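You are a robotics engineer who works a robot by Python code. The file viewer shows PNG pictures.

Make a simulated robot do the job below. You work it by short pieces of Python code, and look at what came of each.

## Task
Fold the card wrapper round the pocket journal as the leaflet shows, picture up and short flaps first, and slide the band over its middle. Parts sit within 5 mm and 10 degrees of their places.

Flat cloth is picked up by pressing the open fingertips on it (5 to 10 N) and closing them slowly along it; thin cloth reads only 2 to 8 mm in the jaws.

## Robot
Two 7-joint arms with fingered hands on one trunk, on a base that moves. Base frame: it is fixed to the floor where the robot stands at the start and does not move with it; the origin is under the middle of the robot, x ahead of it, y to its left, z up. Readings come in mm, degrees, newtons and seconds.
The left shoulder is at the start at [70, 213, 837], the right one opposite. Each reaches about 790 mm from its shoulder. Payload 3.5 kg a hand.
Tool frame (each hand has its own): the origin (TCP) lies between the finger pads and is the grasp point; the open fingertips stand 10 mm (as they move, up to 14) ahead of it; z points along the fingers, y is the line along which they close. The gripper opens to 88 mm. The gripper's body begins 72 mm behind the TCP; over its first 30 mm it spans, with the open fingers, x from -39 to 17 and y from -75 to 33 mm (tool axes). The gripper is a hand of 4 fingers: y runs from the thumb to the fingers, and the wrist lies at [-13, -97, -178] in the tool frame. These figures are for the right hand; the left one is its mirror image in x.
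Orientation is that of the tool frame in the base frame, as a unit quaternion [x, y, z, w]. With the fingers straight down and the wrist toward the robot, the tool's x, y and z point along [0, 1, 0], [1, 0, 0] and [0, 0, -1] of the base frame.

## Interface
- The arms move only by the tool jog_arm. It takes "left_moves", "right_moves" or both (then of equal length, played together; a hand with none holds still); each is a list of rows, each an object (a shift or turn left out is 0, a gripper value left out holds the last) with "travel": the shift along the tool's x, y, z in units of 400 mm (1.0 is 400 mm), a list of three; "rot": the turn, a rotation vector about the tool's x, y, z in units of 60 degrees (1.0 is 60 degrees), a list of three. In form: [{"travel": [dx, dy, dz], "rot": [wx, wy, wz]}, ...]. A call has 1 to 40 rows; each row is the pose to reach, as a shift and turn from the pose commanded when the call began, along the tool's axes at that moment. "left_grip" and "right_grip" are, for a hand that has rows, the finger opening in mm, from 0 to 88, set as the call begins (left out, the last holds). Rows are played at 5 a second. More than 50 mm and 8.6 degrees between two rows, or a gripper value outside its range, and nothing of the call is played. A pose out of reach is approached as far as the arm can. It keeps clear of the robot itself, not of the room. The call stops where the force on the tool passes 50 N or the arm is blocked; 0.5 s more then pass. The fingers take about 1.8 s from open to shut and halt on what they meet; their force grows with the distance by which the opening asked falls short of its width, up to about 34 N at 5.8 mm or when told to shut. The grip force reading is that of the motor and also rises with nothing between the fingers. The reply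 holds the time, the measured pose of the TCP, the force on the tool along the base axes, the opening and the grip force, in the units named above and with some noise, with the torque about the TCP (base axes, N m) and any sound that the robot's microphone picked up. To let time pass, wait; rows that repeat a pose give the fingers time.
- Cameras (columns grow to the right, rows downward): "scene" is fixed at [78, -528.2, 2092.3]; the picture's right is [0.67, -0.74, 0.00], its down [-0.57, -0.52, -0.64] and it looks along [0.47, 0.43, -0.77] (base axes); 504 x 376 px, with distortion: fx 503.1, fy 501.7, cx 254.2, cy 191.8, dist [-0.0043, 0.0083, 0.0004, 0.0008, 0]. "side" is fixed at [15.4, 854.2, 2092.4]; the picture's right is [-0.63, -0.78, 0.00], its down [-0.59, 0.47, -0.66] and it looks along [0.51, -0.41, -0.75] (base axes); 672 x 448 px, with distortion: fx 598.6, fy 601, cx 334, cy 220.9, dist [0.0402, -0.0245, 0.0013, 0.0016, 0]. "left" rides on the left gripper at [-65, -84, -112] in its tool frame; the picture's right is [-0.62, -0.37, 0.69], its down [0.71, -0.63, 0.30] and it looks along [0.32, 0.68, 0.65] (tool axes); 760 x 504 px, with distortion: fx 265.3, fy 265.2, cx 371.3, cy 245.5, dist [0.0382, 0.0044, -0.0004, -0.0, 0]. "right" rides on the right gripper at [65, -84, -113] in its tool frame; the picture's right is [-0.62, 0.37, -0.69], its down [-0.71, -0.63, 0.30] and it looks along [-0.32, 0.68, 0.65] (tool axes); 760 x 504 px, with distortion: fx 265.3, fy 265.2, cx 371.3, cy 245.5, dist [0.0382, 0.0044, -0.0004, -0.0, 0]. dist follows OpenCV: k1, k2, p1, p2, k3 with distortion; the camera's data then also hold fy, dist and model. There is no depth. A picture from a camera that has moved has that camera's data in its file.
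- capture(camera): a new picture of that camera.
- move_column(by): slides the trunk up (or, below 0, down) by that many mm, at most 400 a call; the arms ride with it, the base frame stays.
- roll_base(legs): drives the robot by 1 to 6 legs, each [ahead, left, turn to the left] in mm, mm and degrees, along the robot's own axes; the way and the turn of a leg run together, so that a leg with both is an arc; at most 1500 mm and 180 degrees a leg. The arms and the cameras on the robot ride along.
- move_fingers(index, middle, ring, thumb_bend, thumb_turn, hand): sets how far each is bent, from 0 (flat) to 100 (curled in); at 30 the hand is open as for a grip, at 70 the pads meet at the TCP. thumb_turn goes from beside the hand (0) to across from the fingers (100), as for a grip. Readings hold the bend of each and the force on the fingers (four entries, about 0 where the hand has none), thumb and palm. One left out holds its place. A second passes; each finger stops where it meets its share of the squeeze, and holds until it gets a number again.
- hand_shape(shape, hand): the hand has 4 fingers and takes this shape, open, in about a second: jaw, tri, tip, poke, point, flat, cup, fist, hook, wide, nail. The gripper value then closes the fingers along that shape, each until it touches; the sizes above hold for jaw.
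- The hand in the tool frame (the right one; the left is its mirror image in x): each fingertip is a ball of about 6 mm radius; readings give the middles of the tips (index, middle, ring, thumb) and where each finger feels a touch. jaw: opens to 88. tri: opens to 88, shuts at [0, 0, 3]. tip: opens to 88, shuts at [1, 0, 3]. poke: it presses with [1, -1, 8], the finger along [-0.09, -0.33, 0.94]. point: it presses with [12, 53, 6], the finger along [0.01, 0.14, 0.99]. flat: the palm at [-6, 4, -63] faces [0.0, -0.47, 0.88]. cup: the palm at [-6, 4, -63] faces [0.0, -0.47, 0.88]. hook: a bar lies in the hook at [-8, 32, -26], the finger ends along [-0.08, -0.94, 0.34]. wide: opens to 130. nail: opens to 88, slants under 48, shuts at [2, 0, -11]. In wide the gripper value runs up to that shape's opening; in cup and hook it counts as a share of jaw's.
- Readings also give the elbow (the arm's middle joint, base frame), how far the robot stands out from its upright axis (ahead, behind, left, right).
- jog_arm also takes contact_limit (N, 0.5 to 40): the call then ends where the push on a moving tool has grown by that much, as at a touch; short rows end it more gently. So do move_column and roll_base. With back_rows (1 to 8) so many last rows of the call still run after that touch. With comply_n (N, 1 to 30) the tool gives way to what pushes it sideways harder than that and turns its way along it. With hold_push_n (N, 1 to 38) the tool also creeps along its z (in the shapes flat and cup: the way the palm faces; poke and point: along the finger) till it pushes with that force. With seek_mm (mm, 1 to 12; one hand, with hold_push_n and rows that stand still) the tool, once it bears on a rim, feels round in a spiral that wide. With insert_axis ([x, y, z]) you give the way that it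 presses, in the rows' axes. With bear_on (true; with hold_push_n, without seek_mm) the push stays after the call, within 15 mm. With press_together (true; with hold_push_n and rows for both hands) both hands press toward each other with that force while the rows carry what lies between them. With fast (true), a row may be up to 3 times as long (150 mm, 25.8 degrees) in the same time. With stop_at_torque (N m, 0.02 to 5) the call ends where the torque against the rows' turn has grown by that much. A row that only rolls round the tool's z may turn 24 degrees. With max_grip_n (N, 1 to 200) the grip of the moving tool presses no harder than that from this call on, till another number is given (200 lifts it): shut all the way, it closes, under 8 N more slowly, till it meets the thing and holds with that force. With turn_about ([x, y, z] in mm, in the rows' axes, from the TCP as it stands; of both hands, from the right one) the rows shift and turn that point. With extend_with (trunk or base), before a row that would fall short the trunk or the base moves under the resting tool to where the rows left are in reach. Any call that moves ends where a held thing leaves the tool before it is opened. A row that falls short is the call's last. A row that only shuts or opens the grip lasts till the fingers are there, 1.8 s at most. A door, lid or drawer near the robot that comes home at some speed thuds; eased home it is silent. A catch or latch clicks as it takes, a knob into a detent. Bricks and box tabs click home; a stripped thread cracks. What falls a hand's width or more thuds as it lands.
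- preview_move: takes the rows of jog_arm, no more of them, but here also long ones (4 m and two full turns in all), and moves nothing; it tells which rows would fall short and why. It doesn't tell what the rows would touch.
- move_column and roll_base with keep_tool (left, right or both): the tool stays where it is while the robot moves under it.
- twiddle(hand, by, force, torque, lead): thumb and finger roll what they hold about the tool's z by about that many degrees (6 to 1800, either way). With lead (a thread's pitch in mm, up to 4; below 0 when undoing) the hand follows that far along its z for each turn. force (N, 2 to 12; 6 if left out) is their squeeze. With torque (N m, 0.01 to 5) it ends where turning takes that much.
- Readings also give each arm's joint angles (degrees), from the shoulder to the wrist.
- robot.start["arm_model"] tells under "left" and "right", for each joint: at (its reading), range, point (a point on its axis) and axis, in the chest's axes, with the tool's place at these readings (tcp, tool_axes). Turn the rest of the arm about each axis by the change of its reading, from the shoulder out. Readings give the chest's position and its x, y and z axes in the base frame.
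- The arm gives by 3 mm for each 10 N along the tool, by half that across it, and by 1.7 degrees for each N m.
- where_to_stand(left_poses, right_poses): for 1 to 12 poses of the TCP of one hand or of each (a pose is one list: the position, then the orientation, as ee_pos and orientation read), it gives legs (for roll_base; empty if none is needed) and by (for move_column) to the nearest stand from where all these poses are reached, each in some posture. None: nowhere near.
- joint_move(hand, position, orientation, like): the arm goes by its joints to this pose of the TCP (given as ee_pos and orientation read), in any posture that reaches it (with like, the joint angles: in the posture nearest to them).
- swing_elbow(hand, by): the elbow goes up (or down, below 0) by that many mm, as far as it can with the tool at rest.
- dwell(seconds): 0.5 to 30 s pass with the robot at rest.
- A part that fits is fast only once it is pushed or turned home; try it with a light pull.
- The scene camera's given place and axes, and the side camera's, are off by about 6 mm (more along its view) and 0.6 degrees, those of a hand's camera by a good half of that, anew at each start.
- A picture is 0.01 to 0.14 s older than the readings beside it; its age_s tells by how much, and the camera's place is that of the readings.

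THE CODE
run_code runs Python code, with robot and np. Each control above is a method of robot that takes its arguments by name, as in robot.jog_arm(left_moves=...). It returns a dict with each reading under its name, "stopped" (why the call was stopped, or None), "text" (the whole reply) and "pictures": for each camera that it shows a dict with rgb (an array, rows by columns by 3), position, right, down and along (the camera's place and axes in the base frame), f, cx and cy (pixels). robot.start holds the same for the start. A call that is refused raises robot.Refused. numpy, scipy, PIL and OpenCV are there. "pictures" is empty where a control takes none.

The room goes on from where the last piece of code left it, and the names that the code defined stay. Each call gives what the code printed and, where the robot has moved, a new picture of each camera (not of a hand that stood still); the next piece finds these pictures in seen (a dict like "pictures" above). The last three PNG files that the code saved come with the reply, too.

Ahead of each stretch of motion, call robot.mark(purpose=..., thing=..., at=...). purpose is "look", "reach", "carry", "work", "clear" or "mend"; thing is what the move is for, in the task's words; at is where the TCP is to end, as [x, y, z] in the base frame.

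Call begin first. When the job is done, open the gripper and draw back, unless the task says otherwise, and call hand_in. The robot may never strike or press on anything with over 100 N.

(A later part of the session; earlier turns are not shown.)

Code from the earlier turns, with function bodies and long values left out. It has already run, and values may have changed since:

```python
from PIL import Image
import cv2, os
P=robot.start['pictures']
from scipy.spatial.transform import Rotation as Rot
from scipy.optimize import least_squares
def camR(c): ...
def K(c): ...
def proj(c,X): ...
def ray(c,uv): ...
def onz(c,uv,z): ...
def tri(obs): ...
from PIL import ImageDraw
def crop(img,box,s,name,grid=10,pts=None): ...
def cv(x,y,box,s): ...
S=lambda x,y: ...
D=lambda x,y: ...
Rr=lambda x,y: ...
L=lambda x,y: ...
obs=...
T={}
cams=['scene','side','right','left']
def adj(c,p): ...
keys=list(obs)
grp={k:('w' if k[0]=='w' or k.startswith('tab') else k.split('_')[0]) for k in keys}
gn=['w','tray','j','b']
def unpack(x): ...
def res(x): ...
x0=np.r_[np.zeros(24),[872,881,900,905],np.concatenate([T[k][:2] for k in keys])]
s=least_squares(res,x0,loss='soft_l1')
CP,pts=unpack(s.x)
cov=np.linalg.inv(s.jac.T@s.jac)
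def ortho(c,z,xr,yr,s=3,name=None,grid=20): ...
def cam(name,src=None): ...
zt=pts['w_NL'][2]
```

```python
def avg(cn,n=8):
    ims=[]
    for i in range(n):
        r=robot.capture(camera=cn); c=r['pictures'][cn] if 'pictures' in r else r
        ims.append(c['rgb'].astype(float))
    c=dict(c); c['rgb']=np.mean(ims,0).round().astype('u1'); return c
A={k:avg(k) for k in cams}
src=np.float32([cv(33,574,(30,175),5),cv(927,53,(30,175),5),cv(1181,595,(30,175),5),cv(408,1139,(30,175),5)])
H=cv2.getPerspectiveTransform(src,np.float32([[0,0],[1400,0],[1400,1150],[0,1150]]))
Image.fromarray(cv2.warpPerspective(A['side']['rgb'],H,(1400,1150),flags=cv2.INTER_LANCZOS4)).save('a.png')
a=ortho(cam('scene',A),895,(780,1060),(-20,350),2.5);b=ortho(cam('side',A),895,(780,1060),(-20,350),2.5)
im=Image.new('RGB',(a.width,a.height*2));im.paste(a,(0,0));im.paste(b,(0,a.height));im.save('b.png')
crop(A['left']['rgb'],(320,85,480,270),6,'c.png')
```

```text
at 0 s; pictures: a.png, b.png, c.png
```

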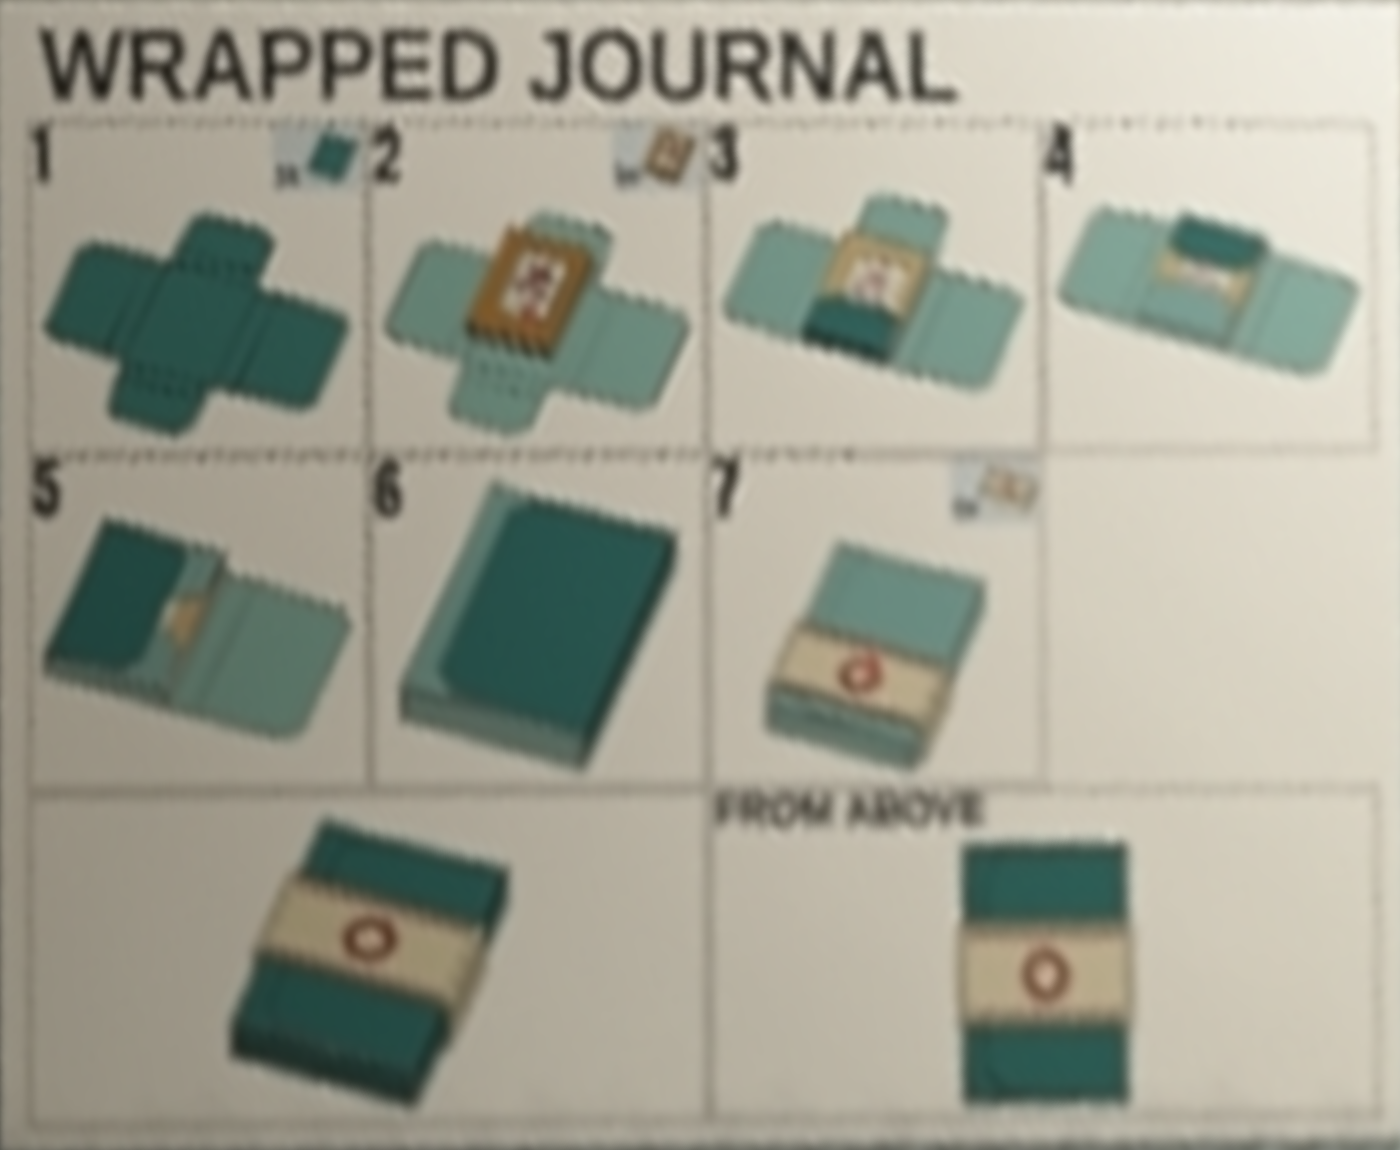

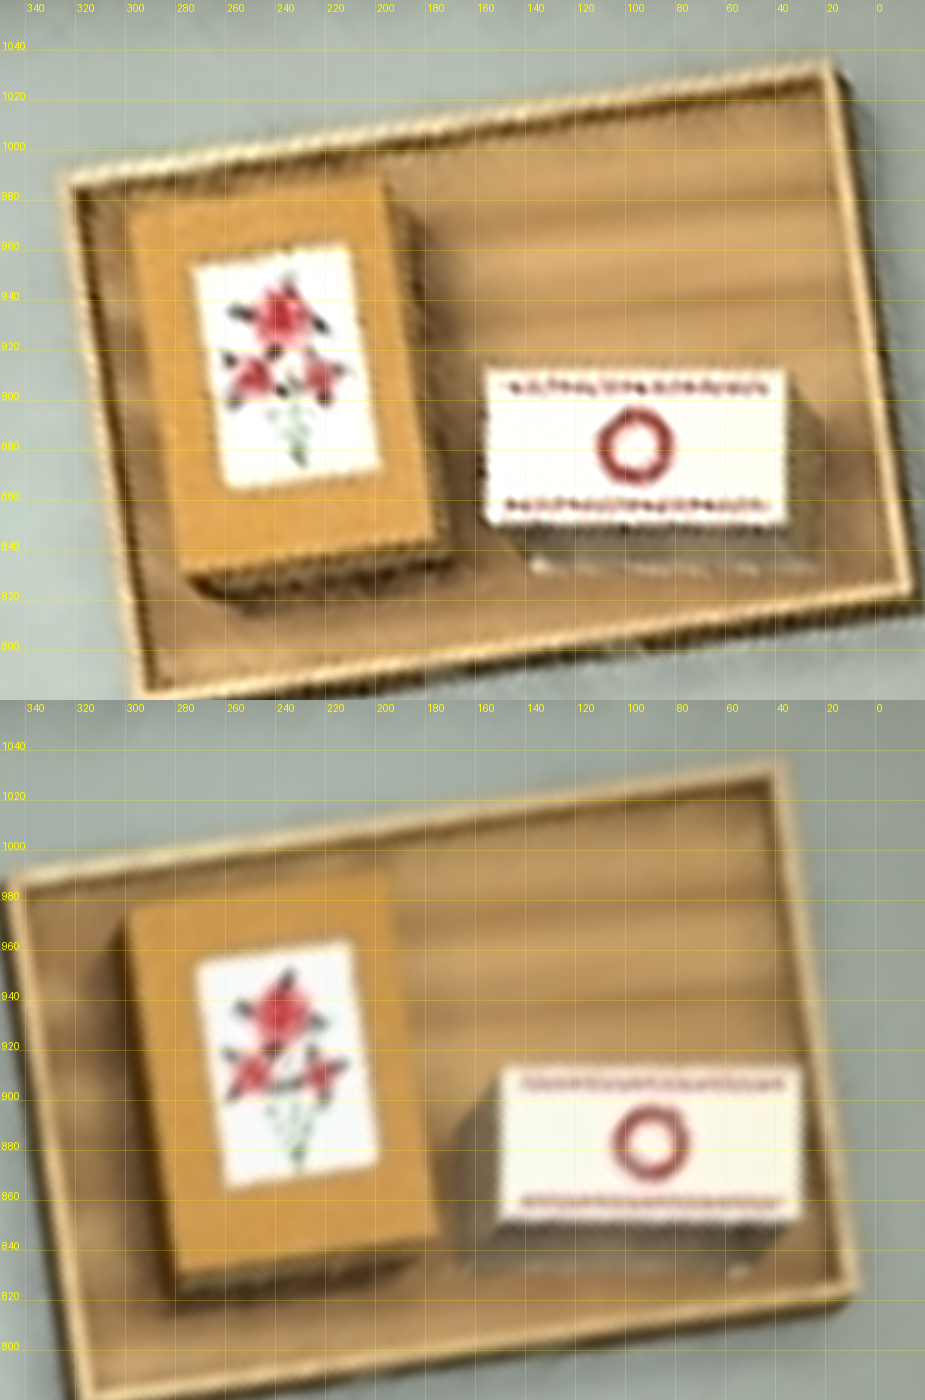

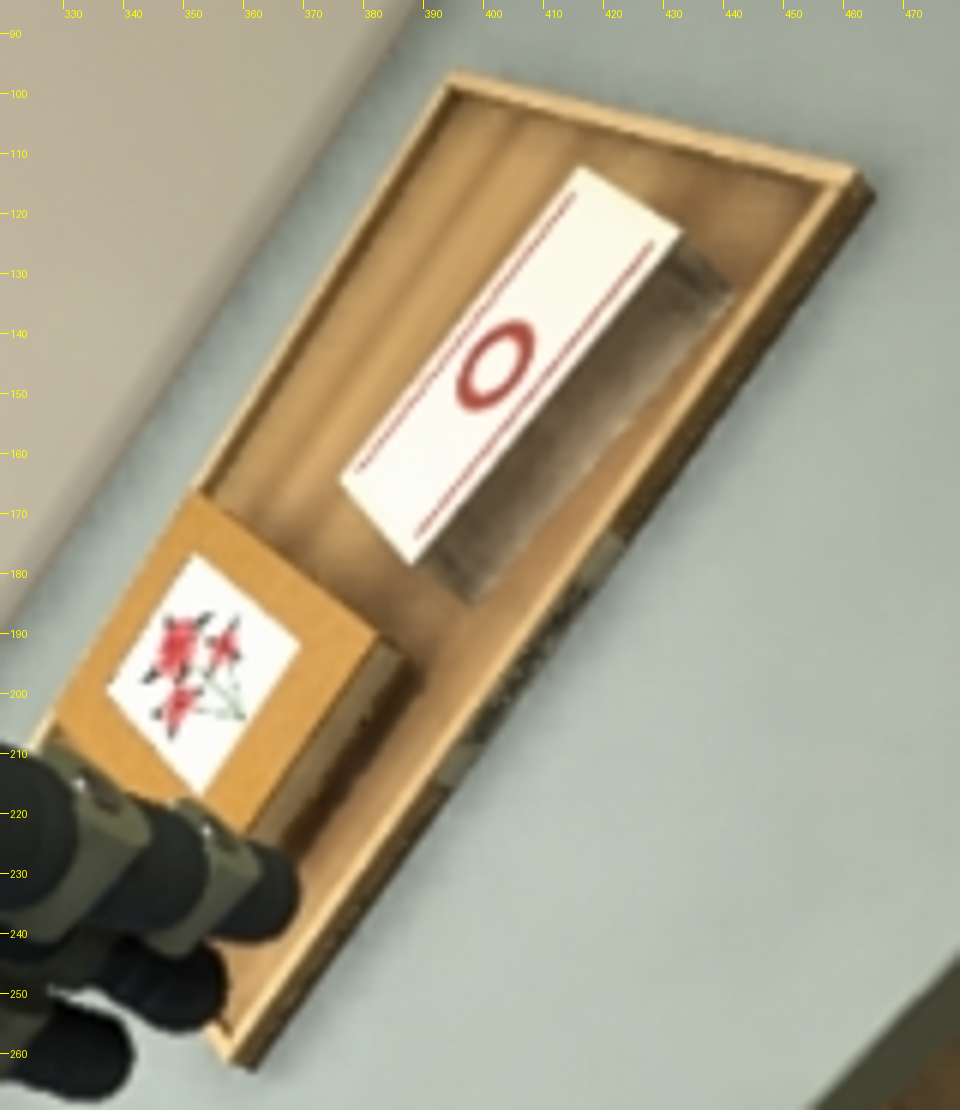

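```python
cs=cam('side',A); cc=cam('scene',A); cr=cam('right',A)
print('floor side',onz(cs,[(588,103),(671,135),(470,322),(545,140)],0))
print('floor right cam',onz(cr,[(224,333),(445,400),(445,500)],0))
print('floor scene',onz(cc,[(395,345),(480,375),(0,240)],0))
AM=robot.start['arm_model']
def fk(h,q,full=False):
    m=AM[h]; R=np.eye(3); t=np.zeros(3); pts=[];ax=[]
    for i in range(7):
        p=np.array(m['point'][i]);a=np.array(m['axis'][i]);a=a/np.linalg.norm(a)
        pts.append(R@p+t);ax.append(R@a)
        Ri=Rot.from_rotvec(a*np.radians(q[i]-m['at'][i])).as_matrix()
        t=R@(p-Ri@p)+t; R=R@Ri
    tcp=R@np.array(m['tcp'])+t; Rt=R@np.array(m['tool_axes']).T
    return (tcp,Rt,np.array(pts),np.array(ax)) if full else (tcp,Rt)
def ik(h,p,R,base,q0,it=120,pref=None):
    # base=(x,y,heading,chest z)
    Rb=Rot.from_euler('z',base[2],degrees=True).as_matrix()
    p=Rb.T@(np.array(p)-[base[0],base[1],base[3]]);R=Rb.T@R
    rg=np.array(AM[h]['range']);mid=rg.mean(1);hw=(rg[:,1]-rg[:,0])/2;q=np.array(q0,float)
    for i in range(it):
        t,Rt,pts,ax=fk(h,q,True)
        e=np.r_[(p-t)/300,Rot.from_matrix(R@Rt.T).as_rotvec()]
        J=np.r_[np.cross(ax,t-pts).T/300,ax.T]
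        Ji=J.T@np.linalg.inv(J@J.T+1e-3*np.eye(6))
        g=-((q-mid)/hw)**5*0.25 if i<it-15 else np.zeros(7)
        dq=Ji@e+(np.eye(7)-np.linalg.pinv(J)@J)@g
        n=np.abs(dq).max(); 
        if n>.25: dq*=.25/n
        q=np.clip(q+np.degrees(dq),rg[:,0]+1,rg[:,1]-1)
    t,Rt,pts,ax=fk(h,q,True)
    err=np.linalg.norm(p-t)+5*np.degrees(np.linalg.norm(Rot.from_matrix(R@Rt.T).as_rotvec()))
    marg=np.min(np.minimum(q-rg[:,0],rg[:,1]-q))
    return q,err,marg,Rb@pts[3]+[base[0],base[1],base[3]]
def Rdown(yaw,tilt=0,roll=0):
    # tool y heads along yaw; tilt>0 swings the fingers forward (hand more level)
    R0=np.array([[0,1,0],[1,0,0],[0,0,-1.]]).T
    return Rot.from_euler('z',yaw,degrees=True).as_matrix()@Rot.from_euler('x',roll,degrees=True).as_matrix()@Rot.from_euler('y',-tilt,degrees=True).as_matrix()@R0
qL0=robot.start['left_joint angles'];qR0=robot.start['right_joint angles']
def test(base,lst):
    out=[]
    for n,h,p,R in lst:
        q,e,m,el=ik(h,p,R,base,qL0 if h=='left' else qR0,it=70)
        print(' ',n,h,'err %.0f marg %.0f'%(e,m),q.round(),el.round())
l1=[('jr','left',[910,237,890],Rdown(-82)),('slide0','right',[840,-215,870],Rdown(30)),('slide1','right',[760,-320,870],Rdown(30))]
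l2=[('jp','left',[712,-345,880],Rdown(-93)),('N0','right',[570,-450,835],Rdown(87)),('N1','right',[660,-440,880],Rdown(87)),('F0','right',[860,-490,835],Rdown(87)),
    ('L0','left',[570,-225,835],Rdown(-3)),('L1','left',[620,-345,880],Rdown(-3)),('R0','right',[620,-490,835],Rdown(20)),('band','left',[878,93,890],Rdown(-90)),('b0','left',[590,-340,885],Rdown(-93)),('hold','right',[775,-395,895],Rdown(87))]
for b in [(330,-40,0,1150),(330,-40,0,1250)]:
    print(b);test(b,l1)
for b in [(290,-240,0,1150),(290,-240,0,1250),(200,-340,0,1200),(300,-340,20,1200)]:
    print(b);test(b,l2)
```

```text
floor side [[ 1239.7 -1951.8     0. ]
 [  804.8 -2056.7     0. ]
 [  683.3  -390.6     0. ]
 [ 1192.9 -1518.4     0. ]]
floor right cam [[  697.8  -373.8     0. ]
 [ 1172.1 -1791.3     0. ]
 [  713.8 -1933.7     0. ]]
floor scene [[1120.5 -414.6    0. ]
 [1244.5 -745.2    0. ]
 [ 273.8 1339.7    0. ]]
(330, -40, 0, 1150)
  jr left err 0 marg 54 [108.  31.  17.  57. -21. -59. -88.] [ 651.  317. 1204.]
  slide0 right err 0 marg 33 [129.  15.   4. 111. -12.  11. -42.] [ 637. -327. 1309.]
  slide1 right err 0 marg 21 [132.  15. -28. 123. -43.  12. -59.] [ 625. -341. 1320.]
(330, -40, 0, 1250)
  jr left err 0 marg 39 [ 88.  28.  23.  41. -25. -58. -89.] [ 662.  304. 1217.]
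  slide0 right err 0 marg 38 [110.  15.   5. 101. -16.  18. -46.] [ 675. -327. 1323.]
  slide1 right err 0 marg 32 [113.  24. -17. 112. -40.  19. -64.] [ 654. -379. 1329.]
(290, -240, 0, 1150)
  jp left err 0 marg 29 [107.   6.  56.  94.  18. -15. -85.] [ 645.  -22. 1222.]
  N0 right err 0 marg 9 [ 125.   17.  -26.  135.  -44.   -8. -119.] [ 599. -552. 1291.]
  N1 right err 0 marg 23 [133.  13. -19. 121. -42. -20. -98.] [ 584. -530. 1326.]
  F0 right err 0 marg 41 [ 98.  24.   8.  49. -43. -54. -74.] [ 630. -571. 1159.]
  L0 left err 54 marg 1 [109. -22.  57. 139.  83.  30.  79.] [ 612. -160. 1224.]
  L1 left err 41 marg 1 [112. -22.  72. 112.  83.  18.  46.] [ 605. -163. 1241.]
  R0 right err 10 marg 1 [126.  29. -25. 143. -45.  36. -79.] [ 577. -605. 1280.]
  band left err 0 marg 28 [ 94.  32.  28.  30. -17. -81. -99.] [ 618.  116. 1145.]
  b0 left err 0 marg 24 [107.   9.  64. 120.  26.   6. -76.] [ 644.   -6. 1224.]
  hold right err 0 marg 37 [126.  14.  -2.  95. -36. -31. -80.] [ 607. -523. 1295.]
(290, -240, 0, 1250)
  jp left err 0 marg 25 [ 93.   2.  51.  84.  14. -11. -94.] [ 654.  -39. 1248.]
  N0 right err 0 marg 24 [ 103.   21.  -17.  120.  -45.   -0. -120.] [ 629. -567. 1286.]
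  N1 right err 0 marg 33 [ 113.   17.  -13.  111.  -41.  -12. -103.] [ 625. -547. 1336.]
  F0 right err 0 marg 28 [ 77.  23.  28.  30. -24. -60. -93.] [ 621. -558. 1164.]
  L0 left err 72 marg 1 [ 85. -22.  40. 121.  83.  46.  73.] [ 622. -154. 1207.]
  L1 left err 53 marg 1 [ 88. -22.  61.  99.  83.  36.  41.] [ 621. -161. 1229.]
  R0 right err 0 marg 16 [101.  38.  -8. 128. -45.  41. -85.] [ 589. -637. 1266.]
  band left err 16 marg 20 [  80.   28.   37.   22.    0.  -77. -118.] [ 618.   98. 1183.]
  b0 left err 0 marg 30 [ 91.   7.  56. 111.  20.  13. -90.] [ 654.  -17. 1240.]
  hold right err 0 marg 36 [109.  13.  -1.  86. -36. -24. -85.] [ 639. -520. 1317.]
(200, -340, 0, 1200)
  jp left err 0 marg 31 [104.   8.  36.  76.  -0. -31. -91.] [ 559. -101. 1248.]
  N0 right err 0 marg 29 [114.  13.   4. 115. -28.  -3. -97.] [ 542. -619. 1291.]
  N1 right err 0 marg 34 [117.  11.   7.  98. -27. -19. -85.] [ 539. -607. 1307.]
  F0 right err 43 marg 1 [  73.    4.   40.    3.   -0.  -74. -101.] [ 545. -555. 1095.]
  L0 left err 0 marg 13 [104.   7.  37. 131.  55.  54.  25.] [ 559. -107. 1250.]
  L1 left err 0 marg 17 [108.  -6.  53. 114.  62.  32.  26.] [ 549. -181. 1277.]
  R0 right err 0 marg 20 [114.  19.  14. 124.  -2.  41. -38.] [ 537. -640. 1289.]
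  band left err 150 marg 18 [  83.   35.   39.   20.   -0.  -83. -117.] [ 516.   26. 1146.]
  b0 left err 0 marg 34 [110.  18.  39. 110.   6.  -9. -93.] [ 544.  -54. 1279.]
  hold right err 0 marg 26 [103.   3.  11.  58. -34. -38. -65.] [ 561. -564. 1240.]
(300, -340, 20, 1200)
  jp left err 0 marg 18 [  98.   -5.   56.   82.   19.  -25. -102.] [ 581.  -63. 1227.]
  N0 right err 13 marg 1 [ 110.   41.  -19.  143.  -42.   17. -133.] [ 706. -631. 1249.]
  N1 right err 0 marg 8 [ 125.   22.  -26.  136.  -45.    4. -107.] [ 698. -553. 1334.]
  F0 right err 0 marg 40 [108.  33. -13.  80. -44. -26. -82.] [ 720. -589. 1250.]
  L0 left err 0 marg 7 [ 98. -16.  45. 134.  73.  55.  41.] [ 586. -117. 1222.]
  L1 left err 15 marg 1 [ 99. -22.  67. 115.  79.  37.  29.] [ 583. -154. 1231.]
  R0 right err 87 marg 1 [  28.   79.   66.  143.  -67.   54. -146.] [ 561. -773. 1121.]
  band left err 107 marg 1 [  79.    8.   37.    3.   -0.  -92. -119.] [ 550.    5. 1123.]
  b0 left err 0 marg 28 [100.   5.  59. 114.  22.  -3. -98.] [ 567.  -14. 1237.]
  hold right err 0 marg 32 [126.  18. -15. 112. -40.  -9. -83.] [ 698. -524. 1340.]
at 0 s; pictures: none, as the robot has not moved
```

```python
pp=[]
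for z in (0,200):
    for x in (200,300): 
        for y in (-200,0,200): pp.append(proj(cs,[x,y,z])[0])
crop(A['side']['rgb'],(440,250,672,448),5,'a.png',pts=pp)
print(np.array(pp))
crop(A['scene']['rgb'],(0,150,260,376),4,'b.png')
crop(A['right']['rgb'],(280,180,760,504),2.5,'c.png',20)
print(robot.where_to_stand(left_poses=[[910,237,890]+list(Rot.from_matrix(Rdown(-82)).as_quat())]))
```

```text
[[537.1 446.2]
 [498.9 483.9]
 [457.4 525.1]
 [514.3 424. ]
 [476.1 459.8]
 [434.9 498.8]
 [552.6 422.3]
 [512.  461.9]
 [467.6 505.4]
 [527.6 399.1]
 [487.1 436.6]
 [442.9 477.6]]
{'stopped': None, 'text': 'legs: [[375.0, 75.0, 0.0]]\nby: 200.0', 'legs': [[375.0, 75.0, 0.0]], 'by': 200.0, 'pictures': {}}
at 0 s; pictures: scene, side, a.png, b.png, c.png
```

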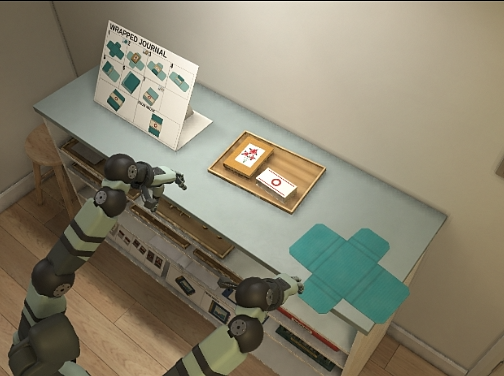

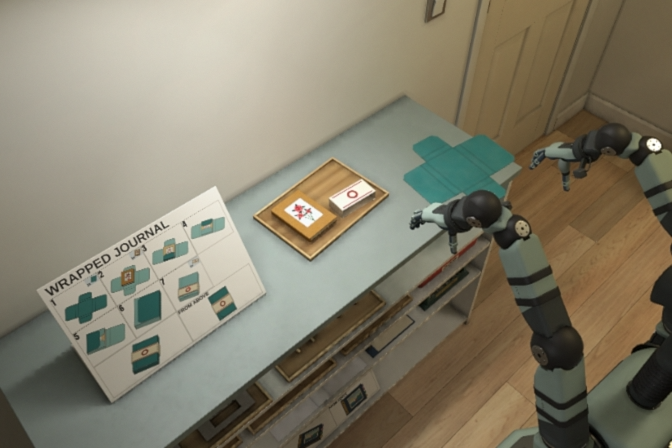

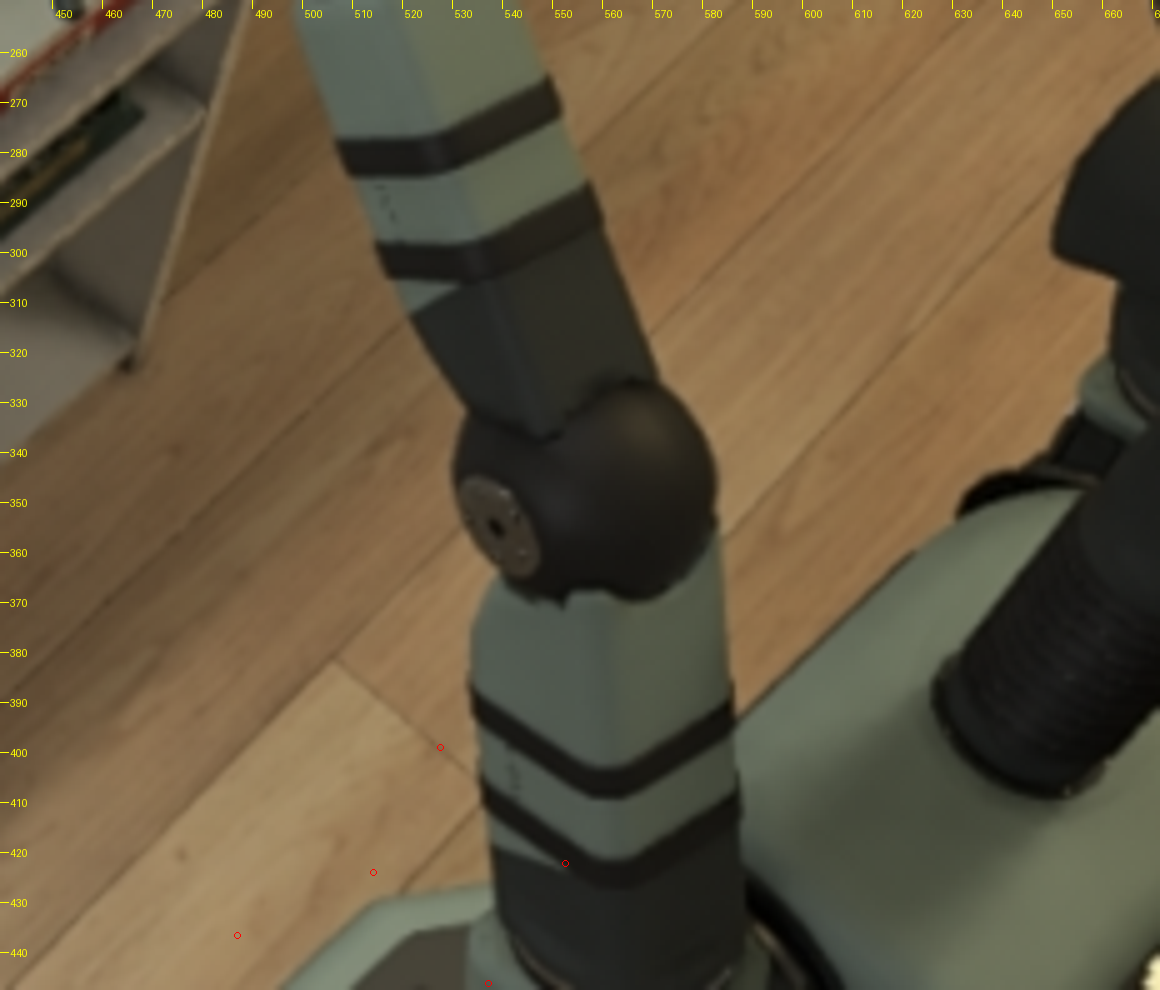

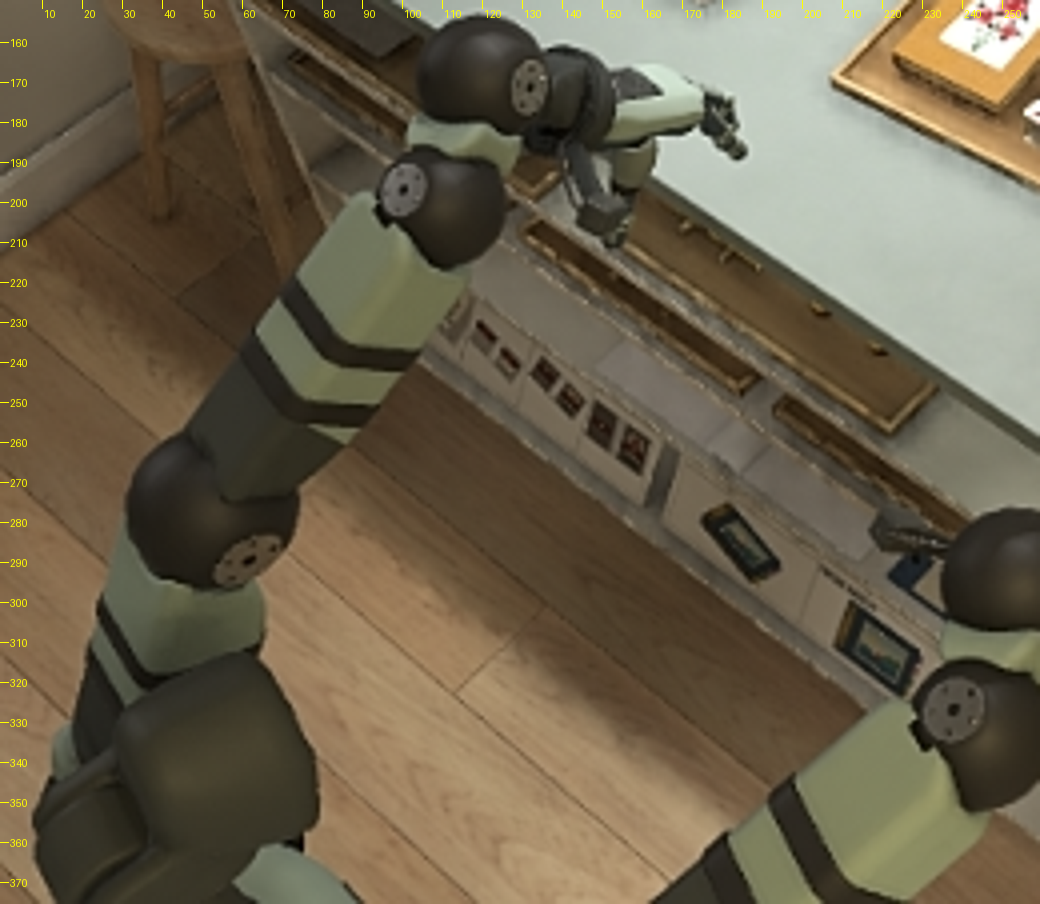

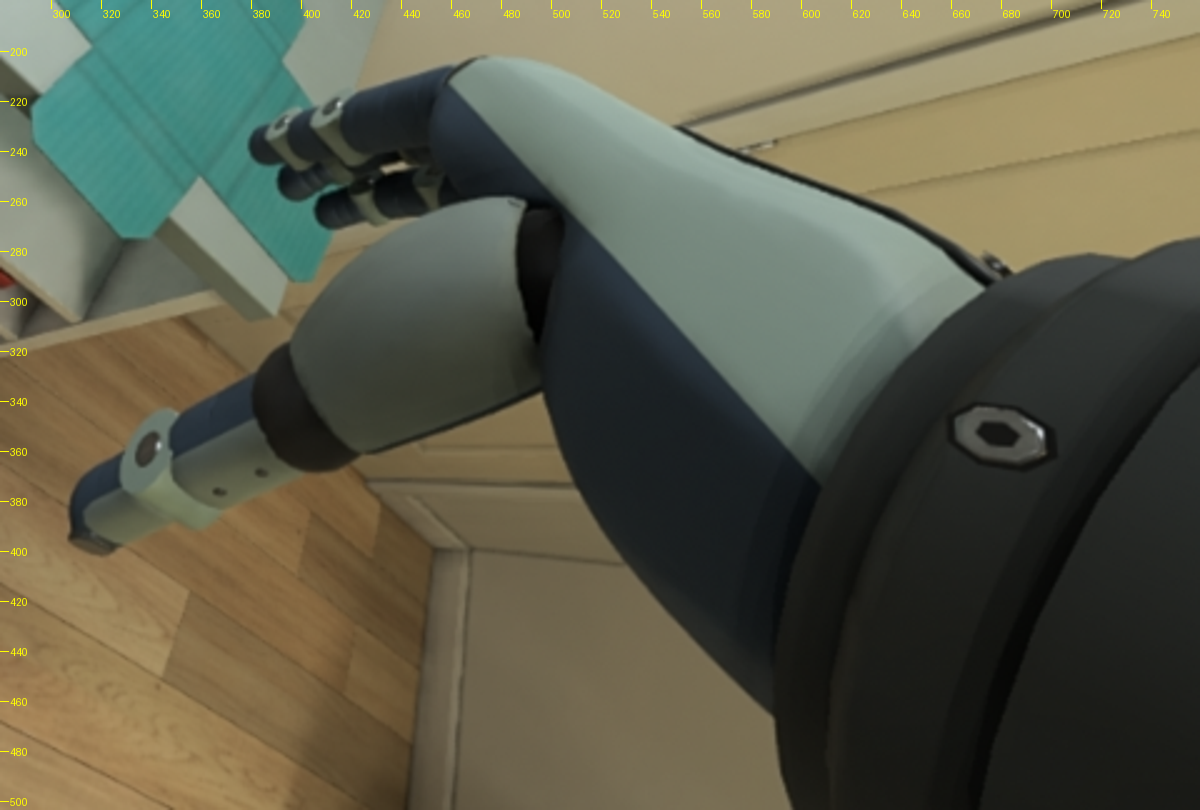

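```python
from scipy.spatial.transform import Slerp
from scipy.interpolate import PchipInterpolator
ST={'r':robot.start}; CMD={}
def meas(h,r=None):
    r=r or ST['r']; return np.array(r[h+'_ee_pos'],float),Rot.from_quat(r[h+'_orientation']).as_matrix()
def sync(*hs):
    for h in hs or ('left','right'): CMD[h]=meas(h)
def show(r,hs=('left','right')):
    print('t',r['clock'],'stopped',r['stopped'],'base',r.get('robot x, y, heading'),'chest',r.get('chest position'))
    for h in hs:
        print(' ',h,r[h+'_ee_pos'],'F',r[h+'_contact_force'],'M',r[h+'_moment'],'w',r[h+'_width'],'g',r[h+'_grasp_force'],'ff',r[h+'_finger forces'],'q',np.round(r[h+'_joint angles']))
    for l in r['text'].split('\n'):
        if any(k in l.lower() for k in('sound','heard','touch','short','click','thud')): print('  >',l)
def upd(r,hs=('left','right')):
    ST['r']=r; show(r,hs); return r
def densify(start,wps,step=30,rstep=7,n=None,ease=True):
    W=[start]+list(wps); Pp=np.array([w[0] for w in W],float); Rs=Rot.from_matrix(np.array([w[1] for w in W]))
    seg=[max(np.linalg.norm(Pp[i+1]-Pp[i])/step,np.degrees((Rs[i+1]*Rs[i].inv()).magnitude())/rstep,1e-3) for i in range(len(W)-1)]
    s=np.r_[0,np.cumsum(seg)]
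    N=n or int(np.ceil(s[-1]*1.15))+(1 if ease else 0)
    t=np.linspace(0,1,N+1)[1:]
    if ease: 
        a=min(.3,2/N); v=1/(1-a); t=np.where(t<a,v*t*t/(2*a),np.where(t>1-a,1-v*(1-t)**2/(2*a),v*(t-a/2)))
    t=np.clip(t*s[-1],0,s[-1])
    pp=PchipInterpolator(s,Pp)(t); rr=Slerp(s,Rs)(t).as_matrix()
    return list(zip(pp,rr))
def rows(h,poses):
    p0,R0=CMD[h]
    return [dict(travel=(R0.T@(p-p0)/400).tolist(),rot=(np.degrees(Rot.from_matrix(R0.T@R).as_rotvec())/60).tolist()) for p,R in poses]
def play(left=None,right=None,preview=False,**kw):
    a={}; d={h:v for h,v in(('left',left),('right',right)) if v is not None}
    for h,v in d.items(): a[h+'_moves']=rows(h,v)
    if preview: return print(robot.preview_move(**a)['text'])
    r=robot.jog_arm(**a,**kw); ST['r']=r
    for h,v in d.items():
        if r['stopped'] or 'hold_push_n' in kw or 'comply_n' in kw: sync(h)
        else: CMD[h]=(np.array(v[-1][0],float),v[-1][1])
    show(r,list(d)); return r
def go(left=None,right=None,step=30,rstep=7,ease=True,**kw):
    d={h:v for h,v in(('left',left),('right',right)) if v is not None}
    n=max(len(densify(CMD[h],v,step,rstep,ease=ease)) for h,v in d.items())
    return play(**{h:densify(CMD[h],v,step,rstep,n,ease) for h,v in d.items()},**kw)
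robot.mark(purpose='reach',thing='card wrapper and pocket journal',at=[838,-258,1056])
upd(robot.move_column(by=320,keep_tool='both'))
r=upd(robot.roll_base(legs=[[325,-30,0]])); sync(); print(r['text'])
```

```text
t 2.4 stopped None base [-1.7, -0.2, 0.2] chest [2.5, -0.4, 950.8]
  left [523.8, 161.7, 1098.9] F [0.1, 0.8, 0.1] M [0.02, 0.01, 0.04] w 87.7 g 0.1 ff [0.2, 0.0, 0.0, 0.0, 0.0, 0.0] q [169.   7.  26.  78.  40. -51. -20.]
  right [507.1, -218.0, 1055.7] F [0.2, -0.3, -0.1] M [0.01, -0.03, -0.02] w 87.7 g 0.1 ff [0.1, 0.0, 0.0, 0.0, 0.0, 0.0] q [169. -18. -34.  91. -48. -39.  22.]
t 5.3 stopped None base [325.9, -29.6, -0.3] chest [325.3, -30.3, 949.2]
  left [849.5, 129.9, 1097.5] F [0.1, -1.7, -0.3] M [0.01, -0.01, -0.01] w 87.7 g 0.0 ff [0.1, 0.0, 0.0, 0.0, 0.0, 0.0] q [169.   7.  26.  78.  40. -51. -20.]
  right [832.5, -247.9, 1054.2] F [0.7, -0.2, -0.4] M [-0.01, 0.0, -0.01] w 87.7 g 0.1 ff [0.0, 0.0, 0.0, 0.0, 0.1, 0.1] q [169. -18. -33.  91. -48. -39.  22.]
clock: 5.3
left_ee_pos: [849.5, 129.9, 1097.5]
left_orientation: [0.708, 0.706, -0.002, -0.001]
left_contact_force: [0.1, -1.7, -0.3]
left_moment: [0.01, -0.01, -0.01]
left_width: 87.7
left_grasp_force: 0.0
left_shape: jaw
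left_bend: [30.0, 30.0, 30.0, 30.0, 97.0]
left_finger forces: [0.1, 0.0, 0.0, 0.0, 0.0, 0.0]
left_fingertips: [[-5.5, 49.5, 1.9], [9.0, 50.4, 3.2], [22.8, 50.4, 0.7], [-0.1, -49.4, 0.8]]
left_joint angles: [168.9, 7.1, 25.9, 78.1, 39.6, -51.2, -19.6]
left_elbow: [475.4, 205.8, 1232.0]
right_ee_pos: [832.5, -247.9, 1054.2]
right_orientation: [0.708, 0.706, -0.002, -0.002]
right_contact_force: [0.7, -0.2, -0.4]
right_moment: [-0.01, 0.0, -0.01]
right_width: 87.7
right_grasp_force: 0.1
right_shape: jaw
right_bend: [30.0, 30.0, 30.0, 30.0, 97.0]
right_finger forces: [0.0, 0.0, 0.0, 0.0, 0.1, 0.1]
right_fingertips: [[5.3, 49.4, 2.5], [-9.0, 50.1, 2.7], [-22.9, 50.0, -0.7], [0.1, -50.2, 1.4]]
right_joint angles: [169.2, -17.5, -33.4, 90.7, -48.3, -39.4, 22.4]
right_elbow: [470.8, -168.0, 1224.0]
trunk travel left (down, up): [-514.0, 326.0]
robot x, y, heading: [325.9, -29.6, -0.3]
stands out: [589.0, 265.0, 304.0, 300.0]
chest position: [325.3, -30.3, 949.2]
chest axes: [[1.0, -0.0018, -0.003], [0.0018, 1.0, 0.0], [0.003, 0.0, 1.0]]
at 5 s; pictures: scene, right, left, side
```

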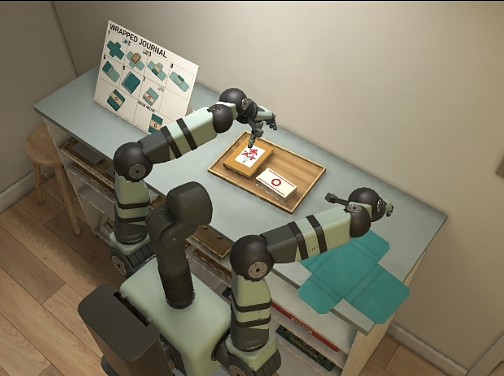

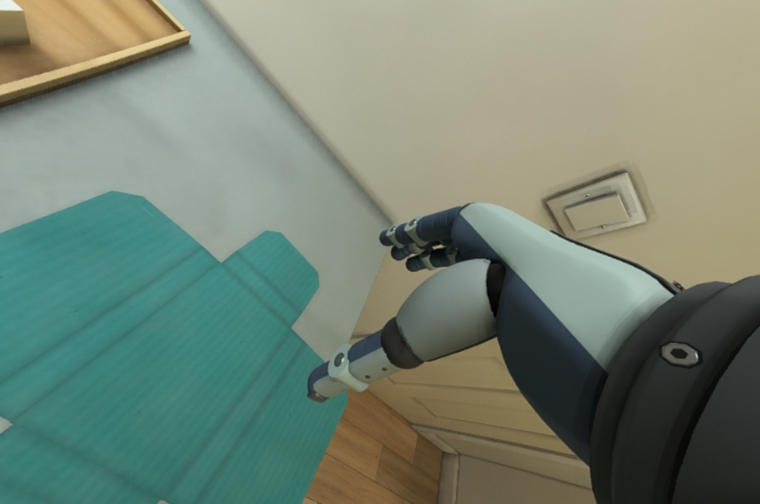

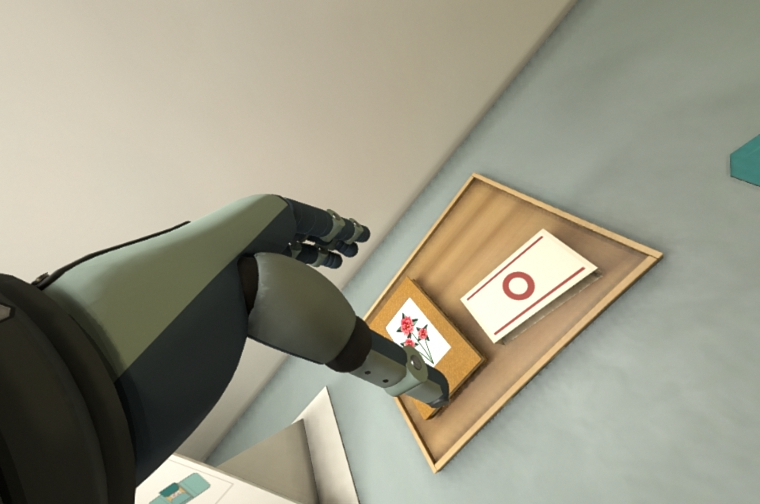

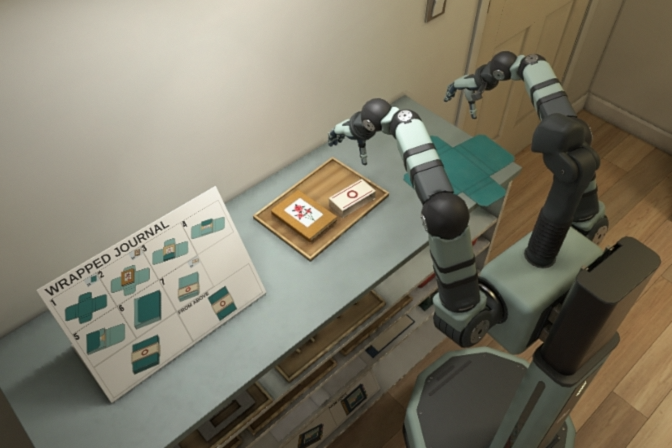

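```python
B={k:avg(k,4) for k in ('left','right')}
crop(B['left']['rgb'],(350,160,680,490),4,'a.png')
crop(B['right']['rgb'],(0,170,380,504),3.5,'b.png',20)
crop(B['left']['rgb'],(125,440,285,504),7,'c.png',20)
for b in [(326,-30,0,950),(326,-30,0,1100)]:
    print(b);test(b,[('jr','left',[910,237,890],Rdown(-82)),('jr up','left',[910,237,960],Rdown(-82)),('slide0','right',[805,-190,870],Rdown(87)),('slide1','right',[727,-296,870],Rdown(87))])
```

```text
(326, -30, 0, 950)
  jr left err 0 marg 37 [128.  29.  21.  54. -12. -78. -79.] [ 616.  319. 1091.]
  jr up left err 0 marg 26 [129.  27.  26.  43. -10. -89. -76.] [ 618.  306. 1100.]
  slide0 right err 0 marg 21 [149.  14.  -4.  94. -43. -49. -63.] [ 567. -317. 1179.]
  slide1 right err 0 marg 13 [157.  14. -31. 106. -59. -52. -73.] [ 526. -328. 1202.]
(326, -30, 0, 1100)
  jr left err 0 marg 53 [115.  30.  17.  59. -17. -62. -86.] [ 640.  325. 1184.]
  jr up left err 0 marg 47 [123.  30.  18.  60. -14. -68. -84.] [ 626.  325. 1217.]
  slide0 right err 0 marg 37 [130.  14.  -4.  98. -37. -33. -79.] [ 630. -314. 1264.]
  slide1 right err 0 marg 33 [137.  17. -27. 110. -49. -34. -94.] [ 603. -343. 1285.]
at 5 s; pictures: a.png, b.png, c.png
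```

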